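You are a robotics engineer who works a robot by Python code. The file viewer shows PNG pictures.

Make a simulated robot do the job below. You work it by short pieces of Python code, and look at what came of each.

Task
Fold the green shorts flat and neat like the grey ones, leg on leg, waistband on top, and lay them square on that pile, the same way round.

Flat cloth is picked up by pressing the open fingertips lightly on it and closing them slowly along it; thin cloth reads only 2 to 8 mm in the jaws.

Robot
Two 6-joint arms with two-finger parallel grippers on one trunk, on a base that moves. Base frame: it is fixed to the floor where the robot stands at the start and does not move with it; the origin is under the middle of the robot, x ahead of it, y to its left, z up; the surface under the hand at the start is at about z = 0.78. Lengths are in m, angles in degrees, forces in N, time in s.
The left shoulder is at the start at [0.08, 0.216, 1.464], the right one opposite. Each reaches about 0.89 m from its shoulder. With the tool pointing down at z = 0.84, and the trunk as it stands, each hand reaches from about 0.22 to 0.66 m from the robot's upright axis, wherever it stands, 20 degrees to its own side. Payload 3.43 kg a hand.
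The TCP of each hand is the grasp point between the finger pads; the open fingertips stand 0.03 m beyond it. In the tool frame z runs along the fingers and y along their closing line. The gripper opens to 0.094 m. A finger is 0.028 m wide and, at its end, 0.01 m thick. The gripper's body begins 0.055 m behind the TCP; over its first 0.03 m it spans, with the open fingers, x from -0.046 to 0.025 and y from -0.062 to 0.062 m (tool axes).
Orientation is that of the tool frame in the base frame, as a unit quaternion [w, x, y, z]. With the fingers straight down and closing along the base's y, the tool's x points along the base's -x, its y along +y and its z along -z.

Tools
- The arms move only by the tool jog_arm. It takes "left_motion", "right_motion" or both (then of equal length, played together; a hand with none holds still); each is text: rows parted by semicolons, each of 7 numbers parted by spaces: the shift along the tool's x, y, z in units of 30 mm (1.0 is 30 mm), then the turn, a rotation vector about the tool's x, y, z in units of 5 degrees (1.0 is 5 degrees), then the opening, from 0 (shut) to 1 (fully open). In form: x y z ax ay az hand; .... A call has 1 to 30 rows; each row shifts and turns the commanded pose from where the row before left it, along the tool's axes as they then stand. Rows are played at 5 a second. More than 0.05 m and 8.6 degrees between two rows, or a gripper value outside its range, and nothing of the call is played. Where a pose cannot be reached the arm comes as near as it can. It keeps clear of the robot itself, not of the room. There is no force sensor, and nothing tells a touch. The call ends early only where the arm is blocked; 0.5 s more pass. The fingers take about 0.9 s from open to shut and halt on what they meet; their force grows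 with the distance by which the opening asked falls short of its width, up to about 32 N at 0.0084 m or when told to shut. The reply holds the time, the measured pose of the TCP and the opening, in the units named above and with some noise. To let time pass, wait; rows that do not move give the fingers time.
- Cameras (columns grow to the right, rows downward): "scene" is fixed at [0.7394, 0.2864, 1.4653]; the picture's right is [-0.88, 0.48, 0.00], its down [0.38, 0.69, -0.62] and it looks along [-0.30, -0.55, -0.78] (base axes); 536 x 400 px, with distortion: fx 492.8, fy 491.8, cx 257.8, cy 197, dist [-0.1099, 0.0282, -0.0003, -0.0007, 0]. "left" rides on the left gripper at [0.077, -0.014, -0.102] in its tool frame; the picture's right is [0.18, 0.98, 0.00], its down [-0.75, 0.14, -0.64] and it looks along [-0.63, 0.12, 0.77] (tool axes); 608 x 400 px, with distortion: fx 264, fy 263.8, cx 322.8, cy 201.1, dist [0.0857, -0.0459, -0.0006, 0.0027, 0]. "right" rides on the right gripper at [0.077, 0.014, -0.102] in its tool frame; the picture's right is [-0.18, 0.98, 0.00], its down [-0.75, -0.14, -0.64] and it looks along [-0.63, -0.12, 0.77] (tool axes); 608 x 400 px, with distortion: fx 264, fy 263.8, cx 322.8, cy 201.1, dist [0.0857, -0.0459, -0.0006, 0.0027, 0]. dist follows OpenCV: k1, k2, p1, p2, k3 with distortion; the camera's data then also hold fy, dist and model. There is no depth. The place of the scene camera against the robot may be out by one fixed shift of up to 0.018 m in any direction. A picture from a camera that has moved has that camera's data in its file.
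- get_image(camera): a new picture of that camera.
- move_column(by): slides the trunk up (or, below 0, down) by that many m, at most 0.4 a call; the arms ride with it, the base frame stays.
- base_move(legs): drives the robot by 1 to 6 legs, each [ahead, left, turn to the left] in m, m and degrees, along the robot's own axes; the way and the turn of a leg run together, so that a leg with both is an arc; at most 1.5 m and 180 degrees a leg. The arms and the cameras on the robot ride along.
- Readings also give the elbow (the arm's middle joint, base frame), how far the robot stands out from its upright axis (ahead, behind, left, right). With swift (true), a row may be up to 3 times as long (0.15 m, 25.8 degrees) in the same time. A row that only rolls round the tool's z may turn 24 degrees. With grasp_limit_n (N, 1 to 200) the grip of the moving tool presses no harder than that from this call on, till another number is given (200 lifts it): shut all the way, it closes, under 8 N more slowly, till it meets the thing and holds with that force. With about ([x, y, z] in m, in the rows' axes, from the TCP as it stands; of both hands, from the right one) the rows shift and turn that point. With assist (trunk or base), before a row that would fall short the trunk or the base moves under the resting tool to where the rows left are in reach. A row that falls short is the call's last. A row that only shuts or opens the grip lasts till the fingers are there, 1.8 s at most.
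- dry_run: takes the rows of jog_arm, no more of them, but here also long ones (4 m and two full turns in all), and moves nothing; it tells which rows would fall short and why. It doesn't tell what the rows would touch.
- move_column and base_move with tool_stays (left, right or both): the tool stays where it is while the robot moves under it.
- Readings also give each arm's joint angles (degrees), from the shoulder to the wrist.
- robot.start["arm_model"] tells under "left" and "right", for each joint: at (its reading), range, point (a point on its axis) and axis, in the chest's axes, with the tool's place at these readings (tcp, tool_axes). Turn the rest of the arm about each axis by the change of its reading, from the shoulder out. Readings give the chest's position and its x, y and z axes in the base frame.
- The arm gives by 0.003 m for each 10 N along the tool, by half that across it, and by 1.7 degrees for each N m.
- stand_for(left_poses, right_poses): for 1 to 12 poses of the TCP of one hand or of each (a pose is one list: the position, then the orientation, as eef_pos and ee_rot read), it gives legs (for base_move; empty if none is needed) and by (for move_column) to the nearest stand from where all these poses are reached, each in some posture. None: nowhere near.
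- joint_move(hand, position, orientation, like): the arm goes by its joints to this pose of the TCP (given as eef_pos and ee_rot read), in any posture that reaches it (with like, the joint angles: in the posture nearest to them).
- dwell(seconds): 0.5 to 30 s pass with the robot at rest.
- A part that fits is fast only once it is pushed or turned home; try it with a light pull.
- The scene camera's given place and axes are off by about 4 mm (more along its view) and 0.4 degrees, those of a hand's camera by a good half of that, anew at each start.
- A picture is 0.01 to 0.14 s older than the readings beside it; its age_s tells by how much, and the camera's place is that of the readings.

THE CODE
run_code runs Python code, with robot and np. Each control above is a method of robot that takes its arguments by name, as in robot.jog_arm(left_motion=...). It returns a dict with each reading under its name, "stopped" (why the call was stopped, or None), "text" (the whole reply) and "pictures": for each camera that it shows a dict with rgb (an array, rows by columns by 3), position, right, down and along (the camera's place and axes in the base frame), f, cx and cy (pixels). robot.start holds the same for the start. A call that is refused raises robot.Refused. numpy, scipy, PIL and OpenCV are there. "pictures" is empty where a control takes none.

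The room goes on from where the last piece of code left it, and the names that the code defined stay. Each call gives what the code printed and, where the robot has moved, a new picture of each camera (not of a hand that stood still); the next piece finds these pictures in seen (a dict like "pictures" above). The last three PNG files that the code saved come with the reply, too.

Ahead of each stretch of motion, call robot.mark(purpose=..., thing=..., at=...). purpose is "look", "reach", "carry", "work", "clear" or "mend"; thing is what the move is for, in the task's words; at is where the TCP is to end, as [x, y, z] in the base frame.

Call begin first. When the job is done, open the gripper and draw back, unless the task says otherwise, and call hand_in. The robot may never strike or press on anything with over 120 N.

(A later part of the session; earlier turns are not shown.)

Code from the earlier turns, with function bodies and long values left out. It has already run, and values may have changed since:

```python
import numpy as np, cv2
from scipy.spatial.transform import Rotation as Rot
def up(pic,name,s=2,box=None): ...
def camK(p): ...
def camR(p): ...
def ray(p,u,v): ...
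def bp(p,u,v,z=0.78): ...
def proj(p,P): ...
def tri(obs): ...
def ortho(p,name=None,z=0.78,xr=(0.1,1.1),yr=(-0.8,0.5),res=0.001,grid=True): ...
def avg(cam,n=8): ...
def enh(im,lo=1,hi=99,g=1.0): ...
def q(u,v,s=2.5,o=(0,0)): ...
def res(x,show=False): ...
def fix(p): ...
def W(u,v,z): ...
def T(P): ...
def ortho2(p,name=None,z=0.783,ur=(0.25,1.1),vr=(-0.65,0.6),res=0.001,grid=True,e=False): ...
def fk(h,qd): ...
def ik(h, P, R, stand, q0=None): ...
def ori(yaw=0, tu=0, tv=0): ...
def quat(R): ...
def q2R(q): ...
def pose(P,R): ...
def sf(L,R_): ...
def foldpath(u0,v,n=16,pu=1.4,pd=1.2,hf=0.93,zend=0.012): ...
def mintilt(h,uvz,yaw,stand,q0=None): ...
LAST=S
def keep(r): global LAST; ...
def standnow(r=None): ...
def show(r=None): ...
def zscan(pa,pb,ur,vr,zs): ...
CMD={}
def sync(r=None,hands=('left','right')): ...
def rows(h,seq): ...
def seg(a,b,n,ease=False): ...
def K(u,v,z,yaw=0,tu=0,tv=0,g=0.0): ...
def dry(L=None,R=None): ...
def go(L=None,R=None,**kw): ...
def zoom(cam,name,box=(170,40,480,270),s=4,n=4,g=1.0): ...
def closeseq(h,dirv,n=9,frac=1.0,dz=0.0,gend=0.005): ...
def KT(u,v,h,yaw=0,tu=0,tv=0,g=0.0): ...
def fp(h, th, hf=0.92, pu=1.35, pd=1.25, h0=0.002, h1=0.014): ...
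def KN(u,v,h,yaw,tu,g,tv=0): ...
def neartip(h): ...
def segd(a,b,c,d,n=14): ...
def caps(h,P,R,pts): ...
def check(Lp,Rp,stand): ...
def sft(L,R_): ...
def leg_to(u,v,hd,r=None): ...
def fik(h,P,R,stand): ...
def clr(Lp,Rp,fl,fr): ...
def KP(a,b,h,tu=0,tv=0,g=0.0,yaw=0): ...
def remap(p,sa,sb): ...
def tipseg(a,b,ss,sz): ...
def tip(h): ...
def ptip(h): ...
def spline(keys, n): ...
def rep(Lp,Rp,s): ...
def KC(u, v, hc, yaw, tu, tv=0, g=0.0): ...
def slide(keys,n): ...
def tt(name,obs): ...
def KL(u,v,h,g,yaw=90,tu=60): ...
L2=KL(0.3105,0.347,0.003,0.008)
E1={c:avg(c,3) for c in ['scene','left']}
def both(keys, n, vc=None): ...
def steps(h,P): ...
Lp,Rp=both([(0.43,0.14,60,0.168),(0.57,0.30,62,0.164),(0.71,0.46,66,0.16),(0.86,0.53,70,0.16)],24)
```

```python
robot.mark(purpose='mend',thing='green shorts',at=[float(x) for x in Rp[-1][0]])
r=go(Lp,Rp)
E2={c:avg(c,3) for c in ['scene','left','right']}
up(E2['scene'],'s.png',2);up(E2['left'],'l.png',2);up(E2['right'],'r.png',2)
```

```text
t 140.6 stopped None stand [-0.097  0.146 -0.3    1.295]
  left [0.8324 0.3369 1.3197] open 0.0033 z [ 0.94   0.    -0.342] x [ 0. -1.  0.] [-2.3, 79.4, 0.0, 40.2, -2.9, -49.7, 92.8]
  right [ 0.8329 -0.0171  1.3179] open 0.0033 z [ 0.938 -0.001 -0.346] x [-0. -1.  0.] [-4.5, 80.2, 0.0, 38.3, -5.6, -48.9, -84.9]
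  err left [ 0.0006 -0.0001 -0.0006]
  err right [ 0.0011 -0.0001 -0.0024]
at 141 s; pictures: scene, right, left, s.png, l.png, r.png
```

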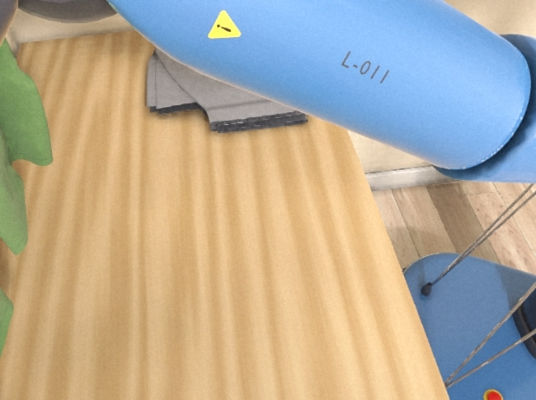

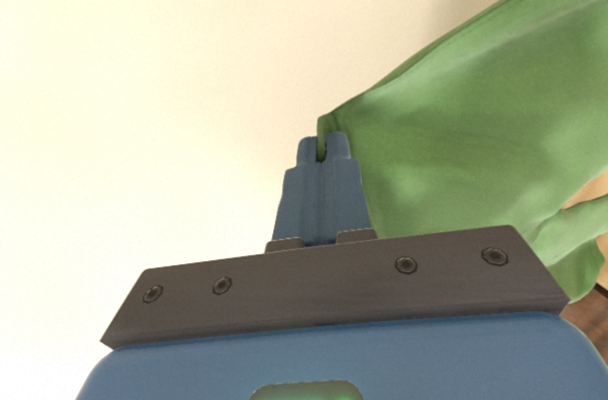

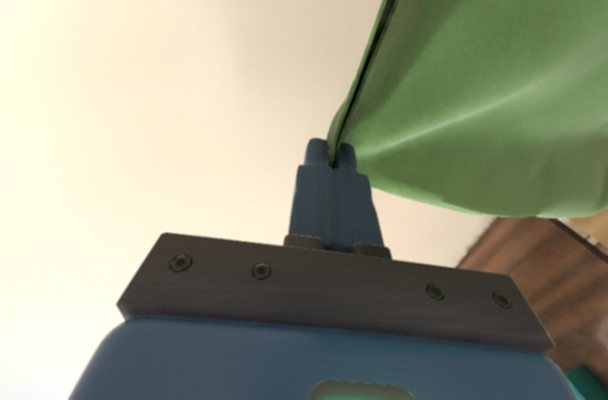

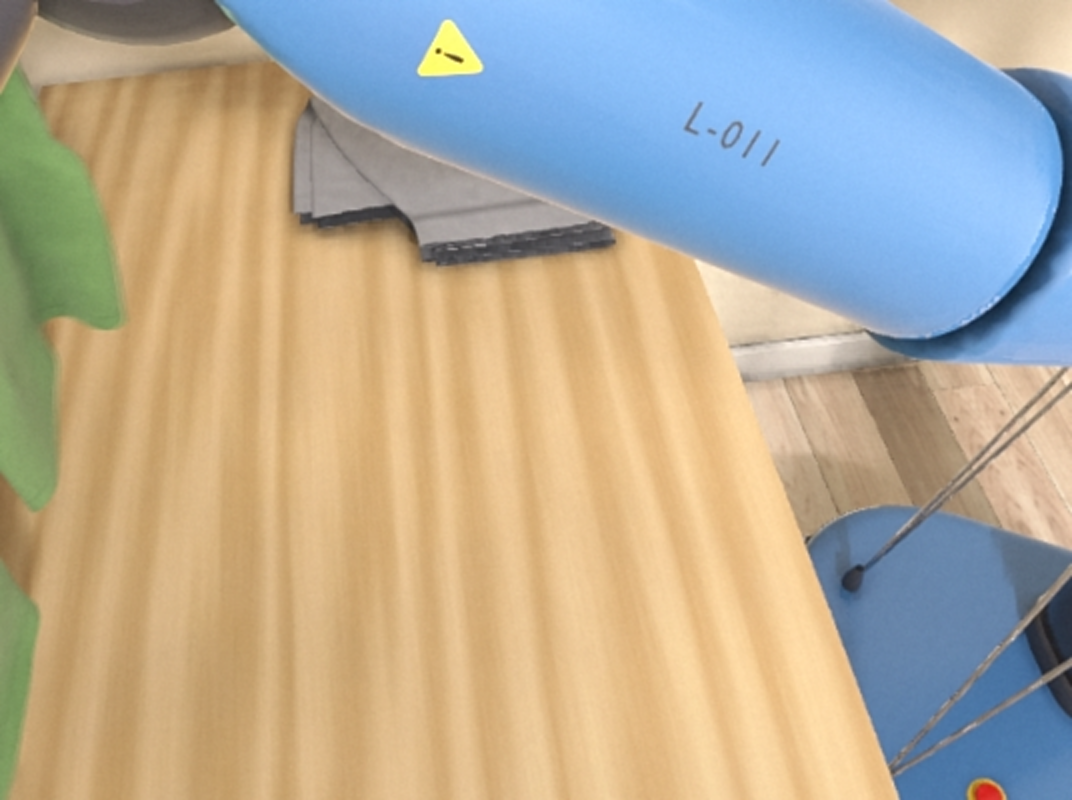

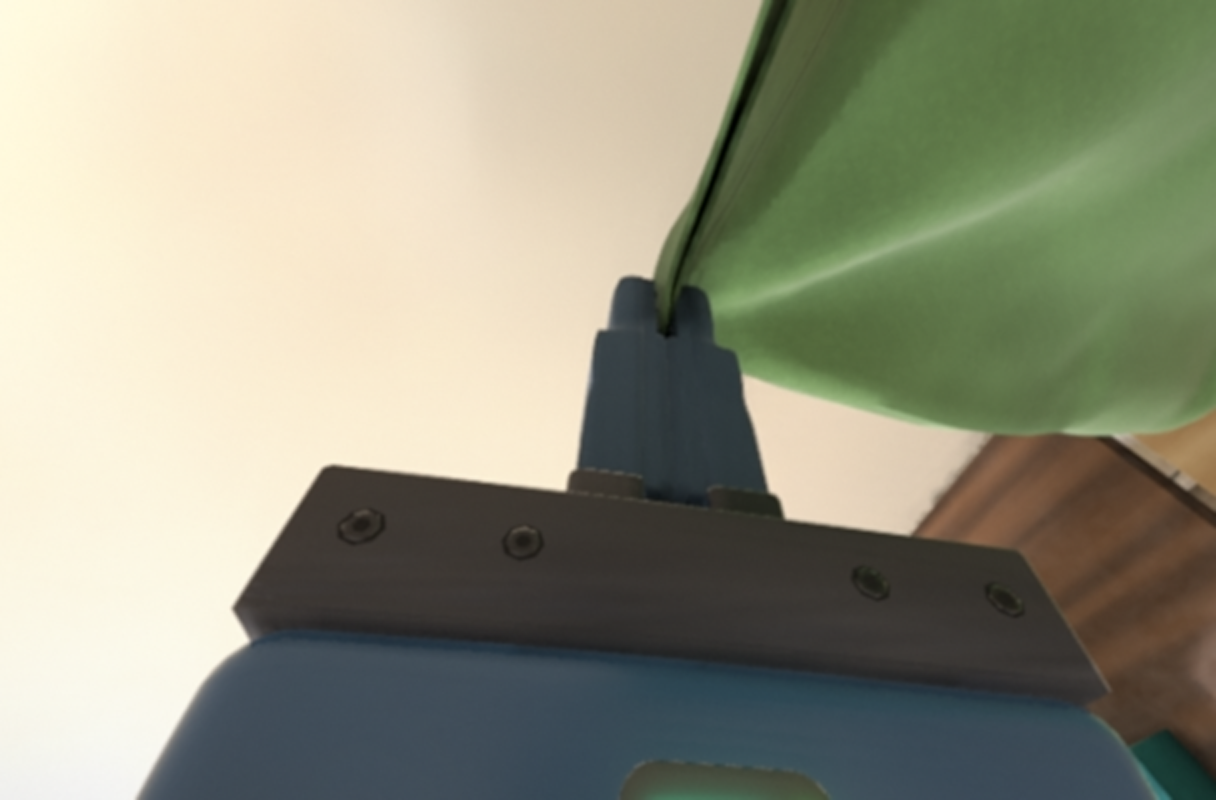

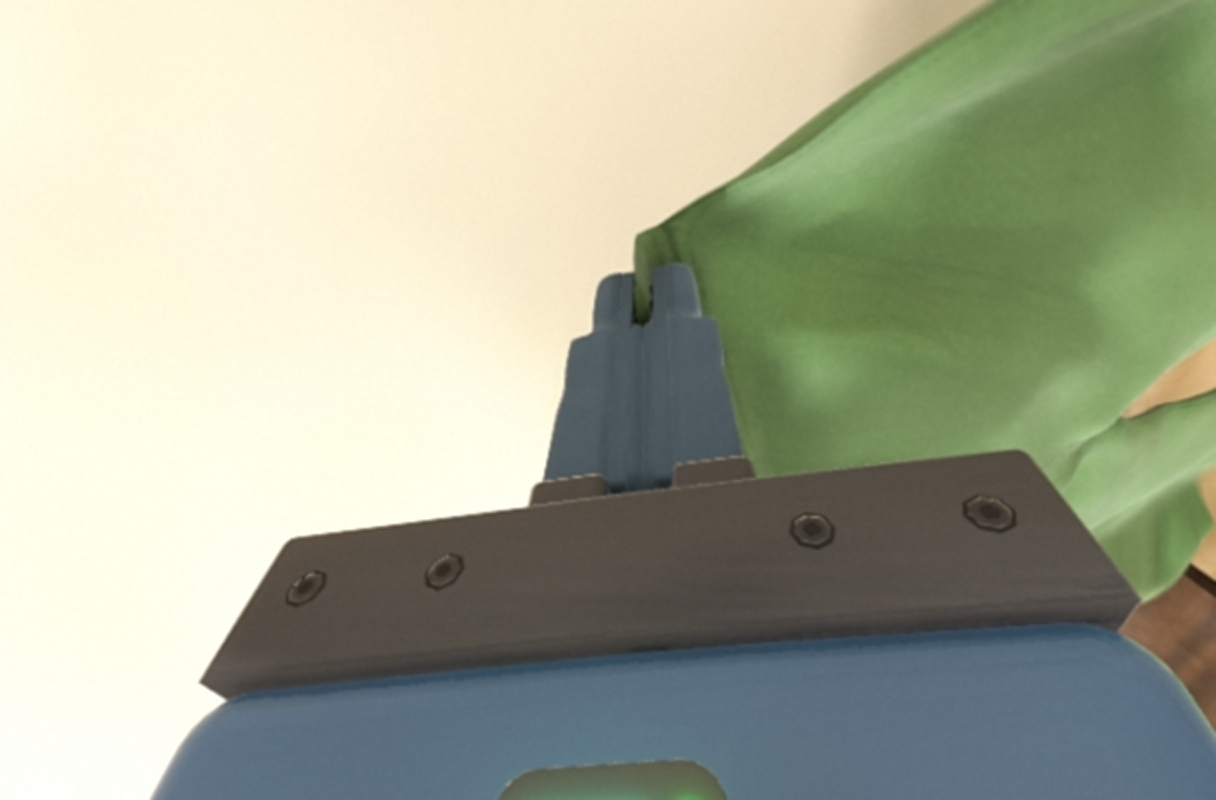

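```python
Lp,Rp=both([(0.79,0.46,68,0.16),(0.70,0.395,66,0.16),(0.585,0.285,63,0.16),(0.47,0.165,61,0.16),(0.375,0.06,60,0.16),(0.306,0.007,60,0.16)],25)
print(steps('left',Lp));d=dry(Lp,Rp)
if 'every row' in d['text']:
    robot.mark(purpose='mend',thing='green shorts',at=[float(x) for x in Rp[-1][0]])
    r=go(Lp,Rp)
    E3={c:avg(c,4) for c in ['scene','left','right']}
    up(E3['scene'],'s.png',2.5);up(E3['left'],'l.png',2);ortho2(E3['scene'],'o.png',z=0.783,ur=(0.2,0.9),vr=(-0.25,0.5),res=0.0007)
```

```text
(np.float64(0.0485), np.float64(0.9))
every row is in reach
t 150.0 stopped None stand [-0.097  0.146 -0.3    1.295]
  left [0.2802 0.3368 0.8024] open 0.0033 z [ 0.867 -0.001 -0.498] x [ 0. -1.  0.] [-12.4, -36.6, 0.0, 119.2, -25.7, -25.3, 119.9]
  right [ 0.2799 -0.0179  0.8016] open 0.0033 z [ 0.867  0.003 -0.498] x [ 0. -1. -0.] [-22.3, -35.5, 0.0, 118.6, -39.3, -30.9, -43.4]
  err left [ 0.0002 -0.0002  0.0004]
  err right [-0.0001 -0.0009 -0.0004]
at 150 s; pictures: scene, right, left, s.png, l.png, o.png
```

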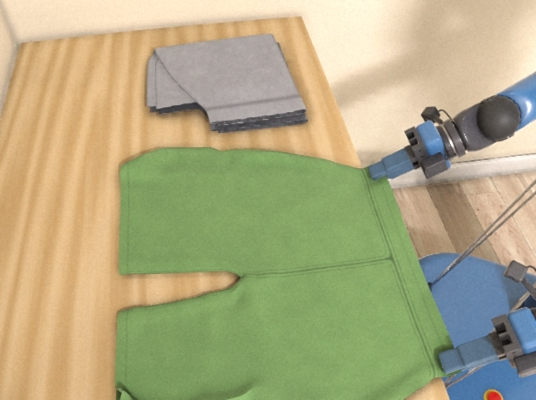

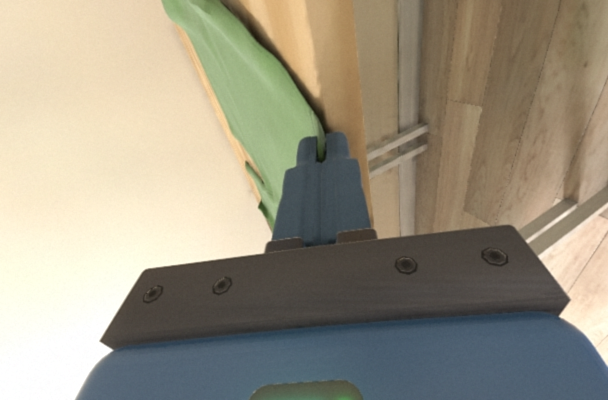

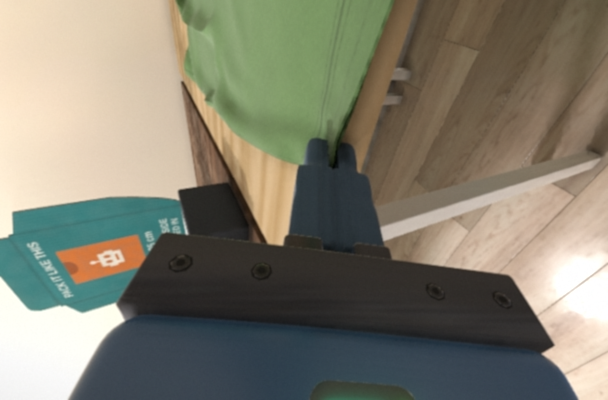

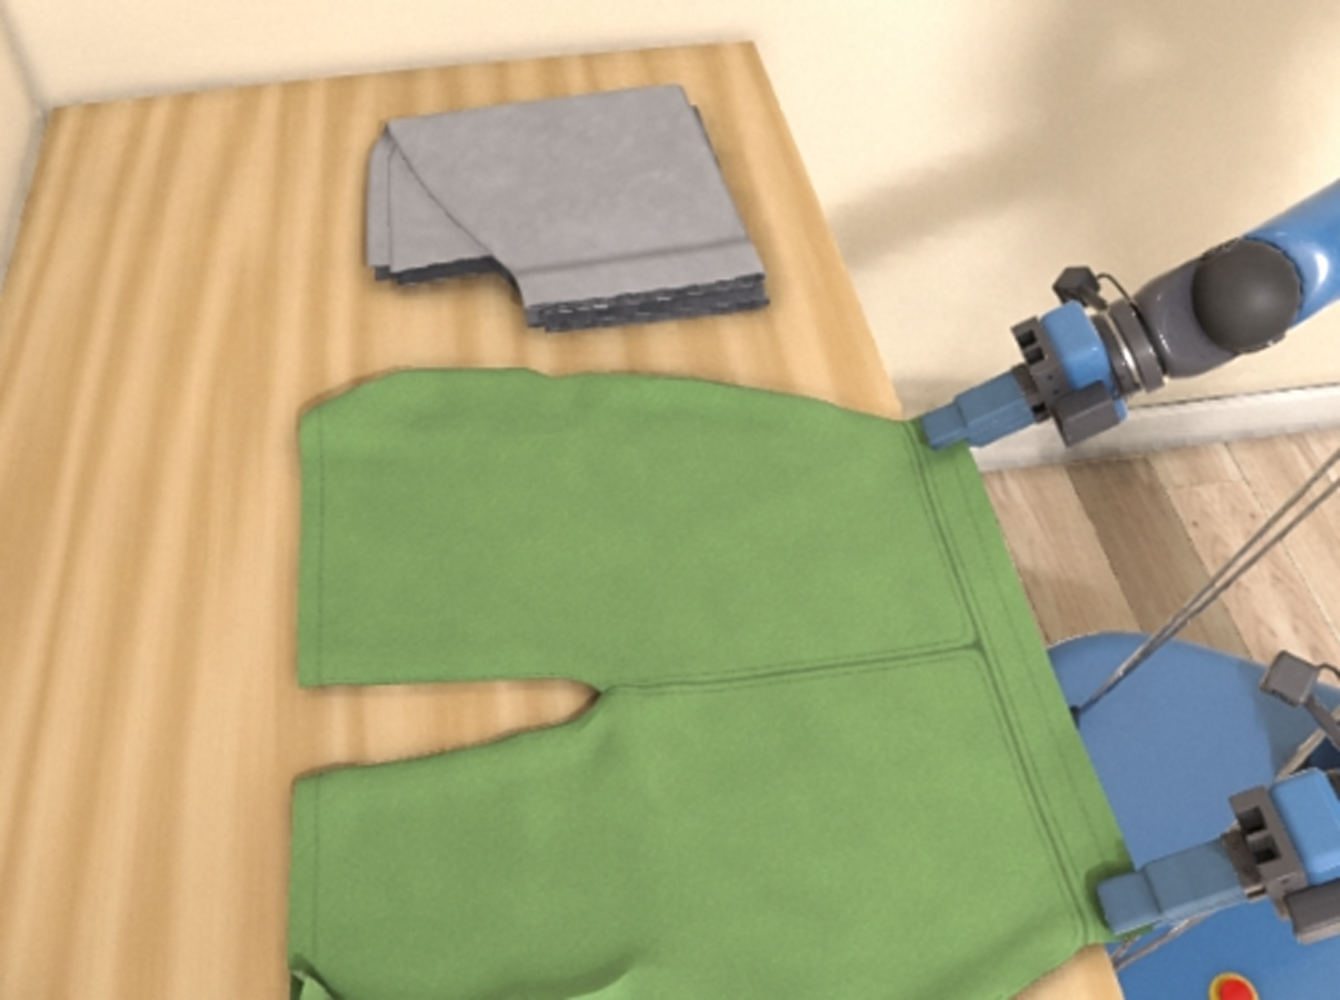

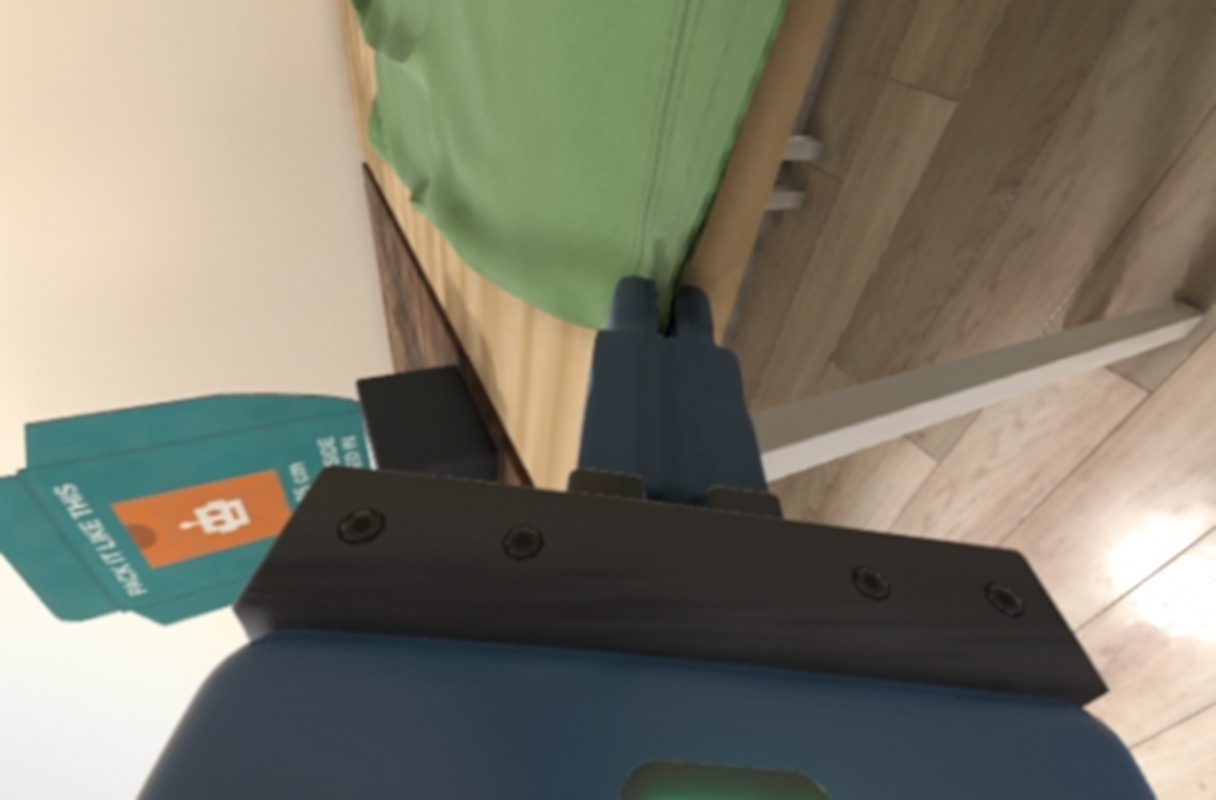

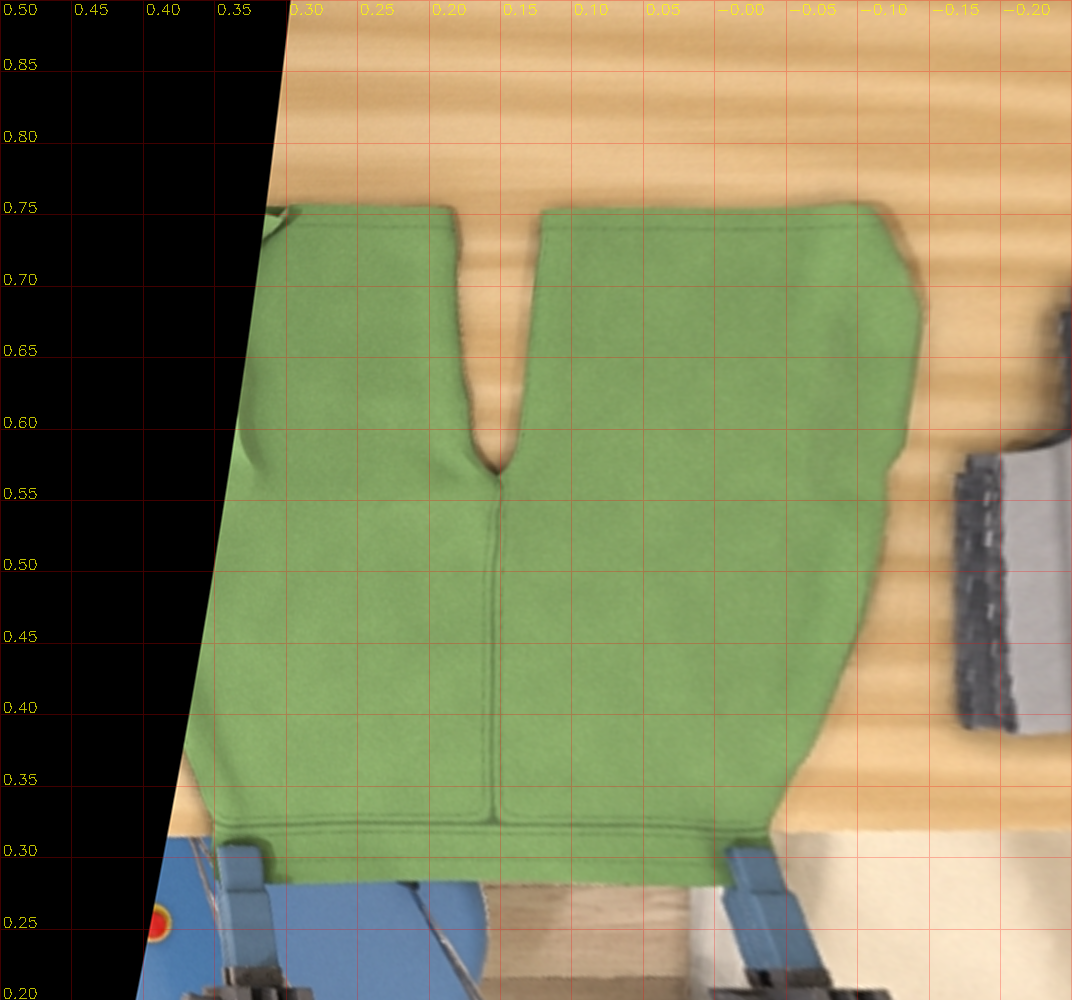

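```python
print(robot.start['arm_model']['left'])
p=zoom('scene','s.png',box=(100,130,260,230),s=7,n=8)
p=zoom('scene','s2.png',box=(100,290,300,400),s=6,n=8)
zoom('left','l.png',box=(160,0,330,170),s=6,n=8);
```

```text
{'at': [-12.86, 14.19, 0.0, 96.26, 0.0, -110.45, 12.86], 'range': [[-107.0, 107.0], [-66.0, 124.0], [0.0, 0.0], [2.0, 147.0], [-164.0, 164.0], [-115.0, 115.0], [-172.0, 172.0]], 'point': [[0.0797, 0.2157, 0.1021], [0.0797, 0.2157, 0.0002], [0.1057, 0.2097, -0.1052], [0.2014, 0.1879, -0.3421], [0.3068, 0.1638, -0.3412], [0.504, 0.1188, -0.2658], [0.5041, 0.1188, -0.3358]], 'axis': [[-0.0002, 0.0, 1.0], [-0.2225, -0.9749, 0.0], [0.0, 0.0, 0.0], [-0.2225, -0.9749, 0.0], [-0.9134, 0.2085, -0.3495], [-0.2225, -0.9749, -0.0001], [-0.0001, 0.0, 1.0]], 'slides': [False, False, False, False, False, False, False], 'tcp': [0.5041, 0.1188, -0.4708], 'tool_axes': [[-1.0, -0.0001, -0.0001], [-0.0001, 1.0, 0.0], [0.0001, 0.0, -1.0]]}
at 150 s; pictures: s.png, s2.png, l.png
```

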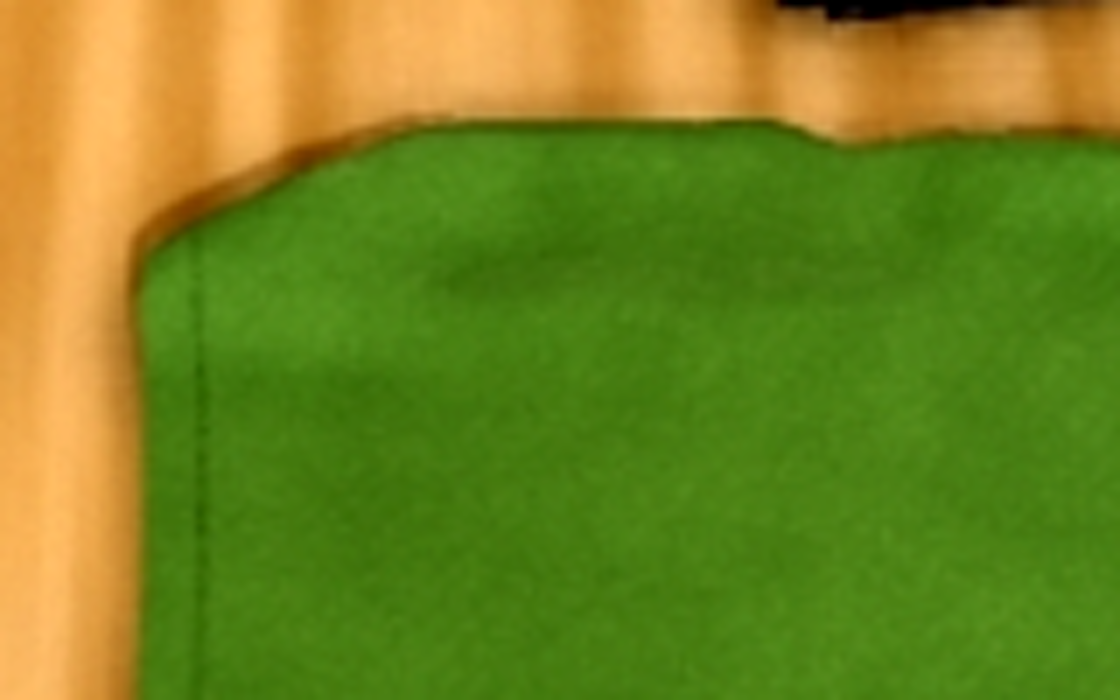

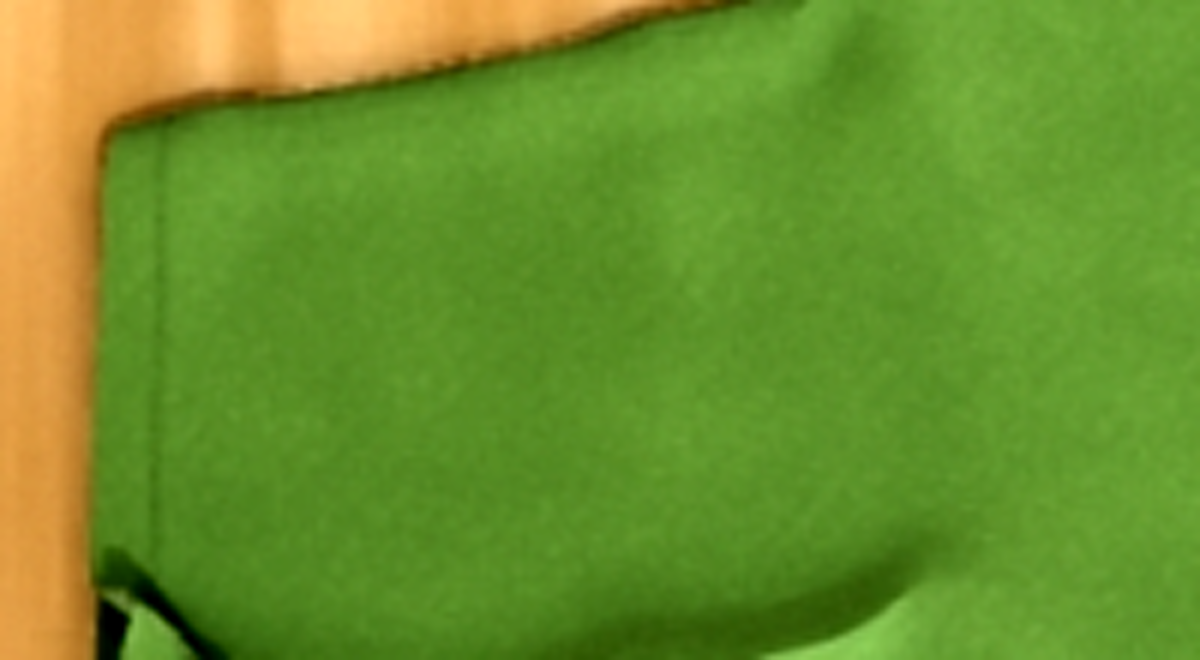

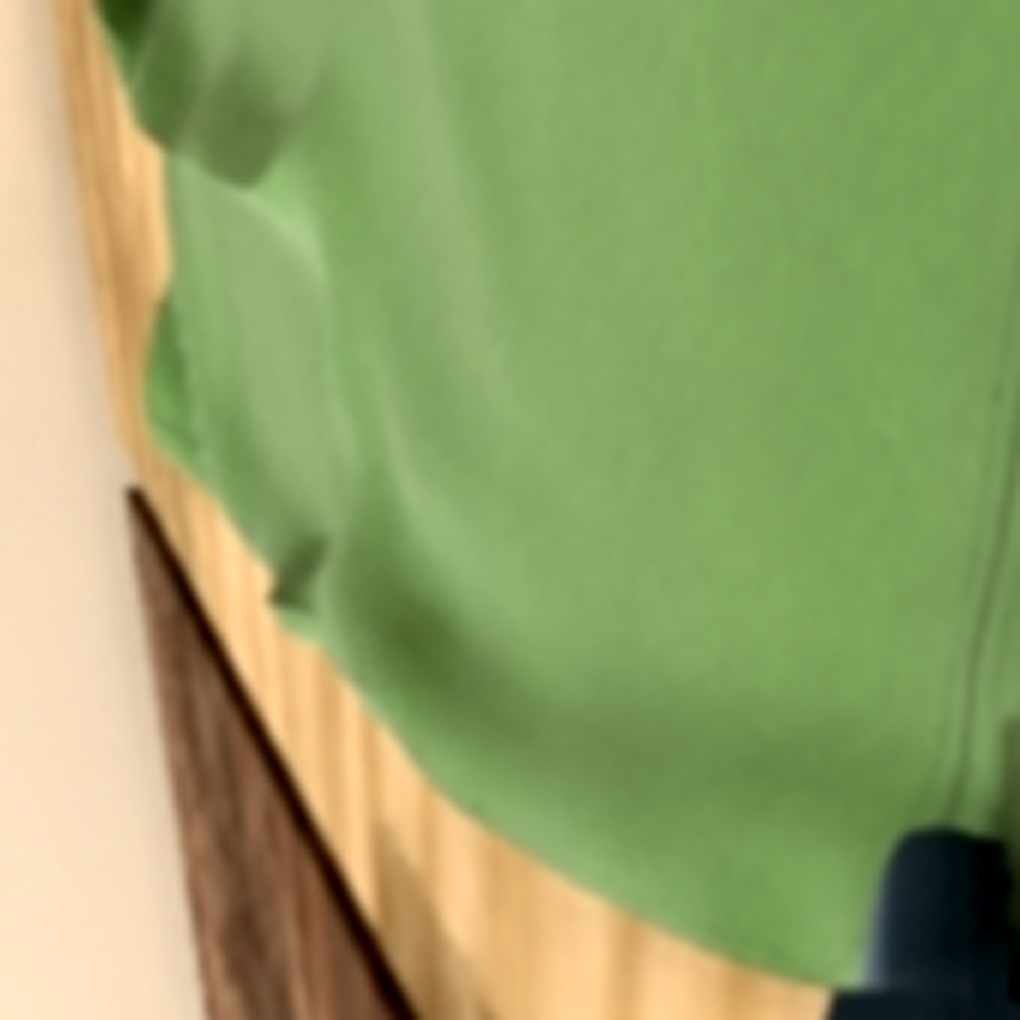

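```python
def quick(Lp,Rp,s):
    a=fik('left',Lp[0],Lp[1],s);b=fik('right',Rp[0],Rp[1],s)
    if a is None or b is None: return None
    c=min(segd(p,q_,c_,d)-r1-r2 for p,q_,r1 in caps('left',Lp[0],Lp[1],a[0]) for c_,d,r2 in caps('right',Rp[0],Rp[1],b[0]))
    def j1(pts): d=pts[5]-pts[0];return (np.degrees(np.arctan2(d[1],d[0]))-s[2]+180)%360-180
    cl=caps('left',Lp[0],Lp[1],a[0]);ax=np.array(s[:2])
    rad=min(np.linalg.norm(cl[5][0][:2]-ax),np.linalg.norm(a[0][5][:2]-ax))
    return dict(c=c,jl=j1(a[0]),jr=j1(b[0]),Dl=a[2],Dr=b[2],rad=rad,pl=a[1],pr=b[1])
def good(o): return o is not None and o['c']>0.02 and o['jl']>-50 and o['jr']<45 and o['rad']>0.25 and o['Dl']>0.27 and o['Dr']<0.67
st={'start':(KT(0.306,0.337,0.007,90,60),KT(0.735,0.45,0.002,0,35)),
    'up':(KT(0.306,0.265,0.12,40,55),KT(0.735,0.30,0.22,0,40)),
    'down':(KT(0.306,0.05,0.12,-40,50),KT(0.735,0.01,0.22,0,40,20)),
    'end':(KT(0.306,-0.021,0.01,-90,50),KT(0.735,-0.145,0.008,0,30,30)),
    'fix':(KT(0.306,0.337,0.007,90,60),KT(0.745,-0.14,0.002,0,35))}
for name,(Lp_,Rp_) in st.items():
    print('==',name)
    for hd in [0,15,30,45]:
        out=[]
        for vb in np.arange(-0.35,0.45,0.05):
            us=[ub for ub in np.arange(-0.2,0.19,0.02) if good(quick(Lp_,Rp_,(ub,vb,hd,1.27)))]
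            if us: out.append('%.2f:[%.2f,%.2f]'%(vb,min(us),max(us)))
        print(hd,' '.join(out))
```

```text
== start
0 
15 
30 
45 -0.00:[0.14,0.18]
== up
0 
15 0.05:[-0.04,-0.04] 0.10:[-0.08,-0.08] 0.15:[-0.12,-0.12]
30 -0.15:[0.12,0.16] -0.10:[0.04,0.16] -0.05:[-0.02,0.04] -0.00:[-0.08,-0.00] 0.05:[-0.12,-0.04] 0.10:[-0.14,-0.08] 0.15:[-0.18,-0.16]
45 -0.20:[0.10,0.18] -0.15:[-0.00,0.18] -0.10:[-0.06,0.18] -0.05:[-0.10,0.12] -0.00:[-0.14,-0.00] 0.05:[-0.18,-0.04]
== down
0 -0.10:[-0.10,-0.10] -0.05:[-0.12,-0.12] -0.00:[-0.12,-0.12] 0.05:[-0.14,-0.14]
15 -0.35:[0.02,0.10] -0.30:[-0.04,-0.00] -0.25:[-0.08,-0.04] -0.20:[-0.10,-0.06] -0.15:[-0.14,-0.06] -0.10:[-0.16,-0.08] -0.05:[-0.18,-0.12] -0.00:[-0.18,-0.16]
30 -0.35:[-0.08,0.16] -0.30:[-0.12,0.06] -0.25:[-0.14,0.02] -0.20:[-0.18,-0.00] -0.15:[-0.20,-0.04] -0.10:[-0.20,-0.08] -0.05:[-0.20,-0.20]
45 -0.35:[-0.14,0.18] -0.30:[-0.18,0.14] -0.25:[-0.20,0.08] -0.20:[-0.20,0.06] -0.15:[-0.20,-0.04]
== end
0 -0.35:[0.04,0.08] -0.30:[0.02,0.08] -0.25:[-0.00,0.02]
15 -0.35:[-0.02,0.14] -0.30:[-0.06,0.12] -0.25:[-0.08,0.02] -0.20:[-0.08,-0.06] -0.15:[-0.10,-0.10]
30 -0.35:[-0.10,0.18] -0.30:[-0.12,0.18] -0.25:[-0.12,0.02] -0.20:[-0.14,-0.06] -0.15:[-0.14,-0.12]
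45 -0.35:[-0.14,0.18] -0.30:[-0.16,0.18] -0.25:[-0.16,0.02] -0.20:[-0.18,-0.12]
== fix
0 -0.30:[0.08,0.14] -0.25:[0.04,0.16] -0.20:[-0.00,0.14] -0.15:[-0.02,0.12] -0.10:[-0.04,0.10] -0.05:[-0.04,0.08] -0.00:[-0.06,0.08] 0.05:[-0.06,0.04] 0.10:[-0.06,-0.02]
15 -0.35:[0.04,0.18] -0.30:[-0.00,0.18] -0.25:[-0.04,0.18] -0.20:[-0.06,0.18] -0.15:[-0.08,0.16] -0.10:[-0.10,0.16] -0.05:[-0.10,0.14] -0.00:[-0.12,0.12] 0.05:[-0.12,0.04] 0.10:[-0.12,-0.02] 0.15:[-0.10,-0.08]
30 -0.35:[-0.04,0.18] -0.30:[-0.08,0.18] -0.25:[-0.10,0.18] -0.20:[-0.12,0.18] -0.15:[-0.14,0.18] -0.10:[-0.14,0.18] -0.05:[-0.16,0.18] -0.00:[-0.16,0.18] 0.05:[-0.16,0.04] 0.10:[-0.16,-0.02] 0.15:[-0.14,-0.08] 0.20:[-0.12,-0.12]
45 -0.35:[-0.10,0.18] -0.30:[-0.14,0.18] -0.25:[-0.16,0.18] -0.20:[-0.16,0.18] -0.15:[-0.18,0.18] -0.10:[-0.18,0.18] -0.05:[-0.18,0.18] -0.00:[-0.18,0.18] 0.05:[-0.18,0.04] 0.10:[-0.18,-0.02] 0.15:[-0.16,-0.08]
at 150 s; pictures: none, as the robot has not moved
```

```python
import itertools
res=[]
for tuL in [60,45]:
  Lp_=KT(0.306,0.337,0.007,90,tuL)
  for tuR,tvR,yaw in [(35,0,0),(35,20,0),(42,15,0),(25,25,0),(45,10,180),(55,10,180)]:
    Rp_=KT(0.735,0.44,0.002,yaw,tuR,tvR);best=[]
    for hd in [15,25,35,45,55]:
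        for vb in np.arange(-0.15,0.45,0.05):
            for ub in np.arange(-0.2,0.19,0.03):
                o=quick(Lp_,Rp_,(ub,vb,hd,1.27))
                if o and o['Dr']<0.67 and o['Dl']>0.25 and o['c']>0.0 and o['rad']>0.22:
                    sc_=min((o['jl']+75)/20,(55-o['jr'])/20,o['c']/0.04,(o['rad']-0.22)/0.04,(0.676-o['Dr'])/0.02)
                    best.append((round(sc_,2),round(ub,2),round(vb,2),hd,{k:round(float(x),2) for k,x in o.items()}))
    best.sort(key=lambda x:-x[0]);print(tuL,tuR,tvR,yaw,len(best));[print('   ',b) for b in best[:3]]
```

```text
60 35 0 0 55
    (np.float64(1.27), np.float64(0.19), np.float64(-0.05), 55, {'c': 0.25, 'jl': 22.62, 'jr': 16.1, 'Dl': 0.42, 'Dr': 0.65, 'rad': 0.3, 'pl': 80.81, 'pr': 78.26})
    (np.float64(1.25), np.float64(0.01), np.float64(0.05), 55, {'c': 0.18, 'jl': -31.32, 'jr': -4.36, 'Dl': 0.44, 'Dr': 0.65, 'rad': 0.27, 'pl': 41.68, 'pr': 67.53})
    (np.float64(1.22), np.float64(0.1), np.float64(0.0), 55, {'c': 0.21, 'jl': -7.04, 'jr': 5.87, 'Dl': 0.42, 'Dr': 0.64, 'rad': 0.27, 'pl': 56.27, 'pr': 74.33})
60 35 20 0 102
    (np.float64(2.22), np.float64(0.13), np.float64(-0.05), 55, {'c': 0.24, 'jl': 7.41, 'jr': 7.82, 'Dl': 0.43, 'Dr': 0.62, 'rad': 0.31, 'pl': 68.62, 'pr': 62.05})
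    (np.float64(2.1), np.float64(0.16), np.float64(-0.05), 55, {'c': 0.25, 'jl': 14.64, 'jr': 10.71, 'Dl': 0.42, 'Dr': 0.61, 'rad': 0.3, 'pl': 74.29, 'pr': 64.93})
    (np.float64(2.05), np.float64(0.19), np.float64(-0.05), 55, {'c': 0.26, 'jl': 22.62, 'jr': 13.74, 'Dl': 0.42, 'Dr': 0.6, 'rad': 0.3, 'pl': 80.81, 'pr': 67.58})
60 42 15 0 96
    (np.float64(2.06), np.float64(0.16), np.float64(-0.05), 55, {'c': 0.23, 'jl': 14.64, 'jr': 13.78, 'Dl': 0.42, 'Dr': 0.63, 'rad': 0.3, 'pl': 74.29, 'pr': 66.0})
    (np.float64(1.94), np.float64(0.13), np.float64(-0.05), 55, {'c': 0.22, 'jl': 7.41, 'jr': 10.88, 'Dl': 0.43, 'Dr': 0.64, 'rad': 0.31, 'pl': 68.62, 'pr': 62.78})
    (np.float64(1.91), np.float64(0.19), np.float64(-0.05), 55, {'c': 0.24, 'jl': 22.62, 'jr': 16.81, 'Dl': 0.42, 'Dr': 0.62, 'rad': 0.3, 'pl': 80.81, 'pr': 68.99})
60 25 25 0 94
    (np.float64(2.36), np.float64(0.1), np.float64(-0.05), 55, {'c': 0.25, 'jl': 1.02, 'jr': 0.65, 'Dl': 0.44, 'Dr': 0.63, 'rad': 0.32, 'pl': 63.84, 'pr': 59.71})
    (np.float64(2.22), np.float64(0.13), np.float64(-0.05), 55, {'c': 0.26, 'jl': 7.41, 'jr': 3.29, 'Dl': 0.43, 'Dr': 0.61, 'rad': 0.31, 'pl': 68.62, 'pr': 62.53})
    (np.float64(2.19), np.float64(0.19), np.float64(-0.1), 55, {'c': 0.3, 'jl': 25.06, 'jr': 11.29, 'Dl': 0.44, 'Dr': 0.63, 'rad': 0.35, 'pl': 84.08, 'pr': 61.94})
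60 45 10 180 85
    (np.float64(1.84), np.float64(0.19), np.float64(-0.05), 55, {'c': 0.23, 'jl': 22.62, 'jr': 18.25, 'Dl': 0.42, 'Dr': 0.63, 'rad': 0.3, 'pl': 80.81, 'pr': 71.07})
    (np.float64(1.79), np.float64(0.16), np.float64(-0.05), 55, {'c': 0.22, 'jl': 14.64, 'jr': 15.26, 'Dl': 0.42, 'Dr': 0.64, 'rad': 0.3, 'pl': 74.29, 'pr': 67.9})
    (np.float64(1.57), np.float64(-0.02), np.float64(0.05), 55, {'c': 0.15, 'jl': -33.86, 'jr': -6.13, 'Dl': 0.46, 'Dr': 0.64, 'rad': 0.29, 'pl': 41.15, 'pr': 53.83})
60 55 10 180 77
    (np.float64(1.52), np.float64(0.07), np.float64(0.0), 55, {'c': 0.17, 'jl': -12.84, 'jr': 7.23, 'Dl': 0.43, 'Dr': 0.64, 'rad': 0.28, 'pl': 52.68, 'pr': 58.38})
    (np.float64(1.48), np.float64(-0.05), np.float64(0.1), 55, {'c': 0.1, 'jl': -45.39, 'jr': -9.62, 'Dl': 0.47, 'Dr': 0.64, 'rad': 0.28, 'pl': 37.28, 'pr': 46.72})
    (np.float64(1.44), np.float64(0.19), np.float64(-0.05), 55, {'c': 0.21, 'jl': 22.62, 'jr': 21.08, 'Dl': 0.42, 'Dr': 0.65, 'rad': 0.3, 'pl': 80.81, 'pr': 69.15})
45 35 0 0 79
    (np.float64(1.47), np.float64(-0.02), np.float64(0.1), 55, {'c': 0.11, 'jl': -45.63, 'jr': -9.95, 'Dl': 0.43, 'Dr': 0.64, 'rad': 0.28, 'pl': 60.62, 'pr': 67.92})
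    (np.float64(1.46), np.float64(0.1), np.float64(0.0), 55, {'c': 0.18, 'jl': -14.09, 'jr': 5.87, 'Dl': 0.39, 'Dr': 0.64, 'rad': 0.28, 'pl': 68.81, 'pr': 74.33})
    (np.float64(1.27), np.float64(0.19), np.float64(-0.05), 55, {'c': 0.22, 'jl': 12.8, 'jr': 16.1, 'Dl': 0.38, 'Dr': 0.65, 'rad': 0.3, 'pl': 83.72, 'pr': 78.26})
45 35 20 0 132
    (np.float64(2.36), np.float64(0.13), np.float64(-0.05), 55, {'c': 0.22, 'jl': -0.42, 'jr': 7.82, 'Dl': 0.4, 'Dr': 0.62, 'rad': 0.31, 'pl': 76.7, 'pr': 62.05})
    (np.float64(2.22), np.float64(0.04), np.float64(0.0), 55, {'c': 0.16, 'jl': -22.33, 'jr': -2.99, 'Dl': 0.42, 'Dr': 0.63, 'rad': 0.31, 'pl': 66.64, 'pr': 57.0})
    (np.float64(2.19), np.float64(0.16), np.float64(-0.05), 55, {'c': 0.22, 'jl': 5.77, 'jr': 10.71, 'Dl': 0.39, 'Dr': 0.61, 'rad': 0.31, 'pl': 79.82, 'pr': 64.93})
45 42 15 0 120
    (np.float64(2.06), np.float64(0.16), np.float64(-0.05), 55, {'c': 0.21, 'jl': 5.77, 'jr': 13.78, 'Dl': 0.39, 'Dr': 0.63, 'rad': 0.31, 'pl': 79.82, 'pr': 66.0})
    (np.float64(1.94), np.float64(0.13), np.float64(-0.05), 55, {'c': 0.2, 'jl': -0.42, 'jr': 10.88, 'Dl': 0.4, 'Dr': 0.64, 'rad': 0.31, 'pl': 76.7, 'pr': 62.78})
    (np.float64(1.93), np.float64(-0.02), np.float64(0.05), 55, {'c': 0.11, 'jl': -36.38, 'jr': -7.95, 'Dl': 0.44, 'Dr': 0.64, 'rad': 0.31, 'pl': 62.45, 'pr': 52.84})
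45 25 25 0 131
    (np.float64(2.37), np.float64(0.13), np.float64(-0.05), 55, {'c': 0.24, 'jl': -0.42, 'jr': 3.29, 'Dl': 0.4, 'Dr': 0.61, 'rad': 0.31, 'pl': 76.7, 'pr': 62.53})
    (np.float64(2.36), np.float64(0.1), np.float64(-0.05), 55, {'c': 0.23, 'jl': -5.78, 'jr': 0.65, 'Dl': 0.41, 'Dr': 0.63, 'rad': 0.32, 'pl': 74.22, 'pr': 59.71})
    (np.float64(2.22), np.float64(0.04), np.float64(0.0), 55, {'c': 0.18, 'jl': -22.33, 'jr': -7.43, 'Dl': 0.42, 'Dr': 0.63, 'rad': 0.31, 'pl': 66.64, 'pr': 59.14})
45 45 10 180 105
    (np.float64(1.84), np.float64(0.19), np.float64(-0.05), 55, {'c': 0.2, 'jl': 12.8, 'jr': 18.25, 'Dl': 0.38, 'Dr': 0.63, 'rad': 0.3, 'pl': 83.72, 'pr': 71.07})
    (np.float64(1.81), np.float64(0.07), np.float64(0.0), 55, {'c': 0.16, 'jl': -18.61, 'jr': 4.52, 'Dl': 0.4, 'Dr': 0.63, 'rad': 0.29, 'pl': 67.58, 'pr': 61.84})
    (np.float64(1.79), np.float64(0.16), np.float64(-0.05), 55, {'c': 0.2, 'jl': 5.77, 'jr': 15.26, 'Dl': 0.39, 'Dr': 0.64, 'rad': 0.31, 'pl': 79.82, 'pr': 67.9})
45 55 10 180 85
    (np.float64(1.75), np.float64(0.01), np.float64(0.05), 55, {'c': 0.1, 'jl': -34.41, 'jr': -1.11, 'Dl': 0.42, 'Dr': 0.63, 'rad': 0.29, 'pl': 62.63, 'pr': 53.01})
    (np.float64(1.61), np.float64(0.07), np.float64(0.0), 55, {'c': 0.14, 'jl': -18.61, 'jr': 7.23, 'Dl': 0.4, 'Dr': 0.64, 'rad': 0.29, 'pl': 67.58, 'pr': 58.38})
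    (np.float64(1.47), np.float64(-0.02), np.float64(0.1), 55, {'c': 0.07, 'jl': -45.63, 'jr': -7.2, 'Dl': 0.43, 'Dr': 0.62, 'rad': 0.28, 'pl': 60.62, 'pr': 50.4})
at 150 s; pictures: none, as the robot has not moved
```

```python
print([ (k,v) for k,v in LAST.items() if 'stand' in k or 'out' in k])
def score(o):
    if o is None: return -9
    return min((o['jl']+70)/15,(55-o['jr'])/15,(o['c']+0.0)/0.03,(o['rad']-0.22)/0.03,(0.676-o['Dr'])/0.015,(o['Dl']-0.24)/0.03,(o['Dr']-0.24)/0.03)
for tuL in [60,45]:
  Lp_=KT(0.306,-0.021,0.01,-90,tuL);Rp_=KT(0.735,-0.145,0.008,0,25,35)
  for hd in [20,35,50]:
    print('tuL',tuL,'hd',hd)
    for vb in [-0.10,-0.15,-0.2,-0.25]:
        print('  vb',vb,' '.join('%5.1f'%score(quick(Lp_,Rp_,(ub,vb,hd,1.27))) for ub in np.arange(-0.16,0.13,0.04)))
Lp_=KT(0.306,0.337,0.007,90,60);Rp_=KT(0.735,0.44,0.002,0,35,18)
print('ub',np.arange(-0.16,0.13,0.04).round(2))
for hd in [35,45,55,65]:
    print('start hd',hd)
    for vb in [0.25,0.2,0.15,0.1,0.05,0,-0.05]:
        print('  vb %5.2f'%vb,' '.join('%5.1f'%score(quick(Lp_,Rp_,(ub,vb,hd,1.27))) for ub in np.arange(-0.16,0.13,0.04)))
```

```text
[("left joints allow a turn about the tool's z of", [290.0, -50.0]), ("right joints allow a turn about the tool's z of", [210.0, -130.0]), ('stands out', [0.41, 0.35, 0.34, 0.37])]
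tuL 60 hd 20
  vb -0.1  -9.0  -9.0  -0.7  -1.9  -3.0  -4.0  -4.6  -4.6
  vb -0.15  -9.0  -9.0   0.1  -0.9  -1.8  -2.6  -3.0  -3.4
  vb -0.2  -9.0  -9.0   1.2   0.3  -0.5  -1.0  -1.3  -4.0
  vb -0.25  -9.0  -9.0   0.8   1.7   1.0   0.6   0.3  -9.0
tuL 60 hd 35
  vb -0.1  -9.0   0.5  -0.7  -1.9  -3.0  -4.0  -4.6  -4.6
  vb -0.15  -9.0   1.1   0.1  -0.9  -1.8  -2.6  -3.0  -3.0
  vb -0.2  -9.0   1.7   1.2   0.3  -0.5  -1.0  -1.3  -1.3
  vb -0.25  -9.0   1.4   2.4   1.7   1.0   0.6   0.3   0.3
tuL 60 hd 50
  vb -0.1   0.1   0.0  -0.7  -1.9  -3.0  -4.0  -4.6  -4.6
  vb -0.15   0.6   0.5   0.1  -0.9  -1.8  -2.6  -3.0  -3.0
  vb -0.2   1.1   1.1   1.1   0.3  -0.5  -1.0  -1.3  -1.3
  vb -0.25   1.2   1.7   1.7   1.7   1.0   0.6   0.3   0.3
tuL 45 hd 20
  vb -0.1  -9.0  -9.0   0.5  -0.8  -2.0  -3.1  -4.0  -4.6
  vb -0.15  -9.0  -9.0   1.2   0.0  -1.0  -1.9  -2.6  -3.0
  vb -0.2  -9.0  -9.0   1.5   1.1   0.2  -0.5  -1.0  -1.3
  vb -0.25  -9.0  -9.0   0.8   2.4   1.6   1.0   0.6   0.3
tuL 45 hd 35
  vb -0.1  -9.0   0.7   0.5  -0.8  -2.0  -3.1  -4.0  -4.6
  vb -0.15  -9.0   1.2   1.1   0.0  -1.0  -1.9  -2.6  -3.0
  vb -0.2  -9.0   1.8   1.7   1.1   0.2  -0.5  -1.0  -1.3
  vb -0.25  -9.0   1.4   2.4   2.4   1.6   1.0   0.6   0.3
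tuL 45 hd 50
  vb -0.1   0.2   0.1   0.0  -0.8  -2.0  -3.1  -4.0  -4.6
  vb -0.15   0.7   0.6   0.5   0.0  -1.0  -1.9  -2.6  -3.0
  vb -0.2   1.1   1.1   1.1   1.1   0.2  -0.5  -1.0  -1.3
  vb -0.25   1.2   1.6   1.7   1.7   1.6   1.0   0.6   0.3
ub [-0.16 -0.12 -0.08 -0.04  0.    0.04  0.08  0.12]
start hd 35
  vb  0.25  -9.0   0.6  -0.6  -1.8  -2.9  -3.8  -4.3  -4.9
  vb  0.20  -9.0  -9.0   0.3  -0.7  -1.6  -2.3  -3.2  -4.3
  vb  0.15  -9.0  -9.0  -9.0   0.5  -0.2  -1.2  -2.2  -3.1
  vb  0.10  -9.0  -9.0  -9.0  -9.0   0.9  -0.1  -1.0  -1.7
  vb  0.05  -9.0  -9.0  -9.0  -9.0  -9.0   0.7   0.4  -0.2
  vb  0.00  -9.0  -9.0  -9.0  -9.0  -9.0  -9.0  -9.0   0.9
  vb -0.05  -9.0  -9.0  -9.0  -9.0  -9.0  -9.0  -9.0  -9.0
start hd 45
  vb  0.25   0.4   0.3  -0.6  -1.8  -2.9  -3.8  -4.3  -4.9
  vb  0.20  -9.0   0.8   0.3  -0.7  -1.6  -2.3  -3.2  -4.3
  vb  0.15  -9.0  -9.0   1.4   0.5  -0.2  -1.2  -2.2  -3.1
  vb  0.10  -9.0  -9.0  -9.0   1.8   0.9  -0.1  -1.0  -1.7
  vb  0.05  -9.0  -9.0  -9.0  -9.0   1.4   1.1   0.4  -0.2
  vb  0.00  -9.0  -9.0  -9.0  -9.0  -9.0   0.7   1.9   1.4
  vb -0.05  -9.0  -9.0  -9.0  -9.0  -9.0  -9.0  -9.0   0.6
start hd 55
  vb  0.25   0.0  -0.1  -0.6  -1.8  -2.9  -3.8  -4.3  -4.9
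  vb  0.20   0.5   0.4   0.3  -0.7  -1.6  -2.3  -3.2  -4.3
  vb  0.15  -9.0   1.0   1.0   0.5  -0.2  -1.2  -2.2  -3.1
  vb  0.10  -9.0   0.1   1.6   1.7   0.9  -0.1  -1.0  -1.7
  vb  0.05  -9.0  -9.0   0.2   1.9   2.0   1.1   0.4  -0.2
  vb  0.00  -9.0  -9.0  -9.0  -9.0   1.4   2.5   1.9   1.4
  vb -0.05  -9.0  -9.0  -9.0  -9.0  -9.0   0.5   1.8   3.0
start hd 65
  vb  0.25  -0.3  -0.4  -0.6  -1.8  -2.9  -3.8  -4.3  -4.9
  vb  0.20   0.1   0.1   0.0  -0.7  -1.6  -2.3  -3.2  -4.3
  vb  0.15   0.5   0.6   0.6   0.5  -0.2  -1.2  -2.2  -3.1
  vb  0.10  -9.0   1.1   1.1   1.2   0.9  -0.1  -1.0  -1.7
  vb  0.05  -9.0   0.0   1.6   1.8   2.0   1.1   0.4  -0.2
  vb  0.00  -9.0  -9.0   0.0   1.8   2.6   2.5   1.9   1.4
  vb -0.05  -9.0  -9.0  -9.0  -9.0   1.2   2.7   3.4   3.0
at 150 s; pictures: none, as the robot has not moved
```

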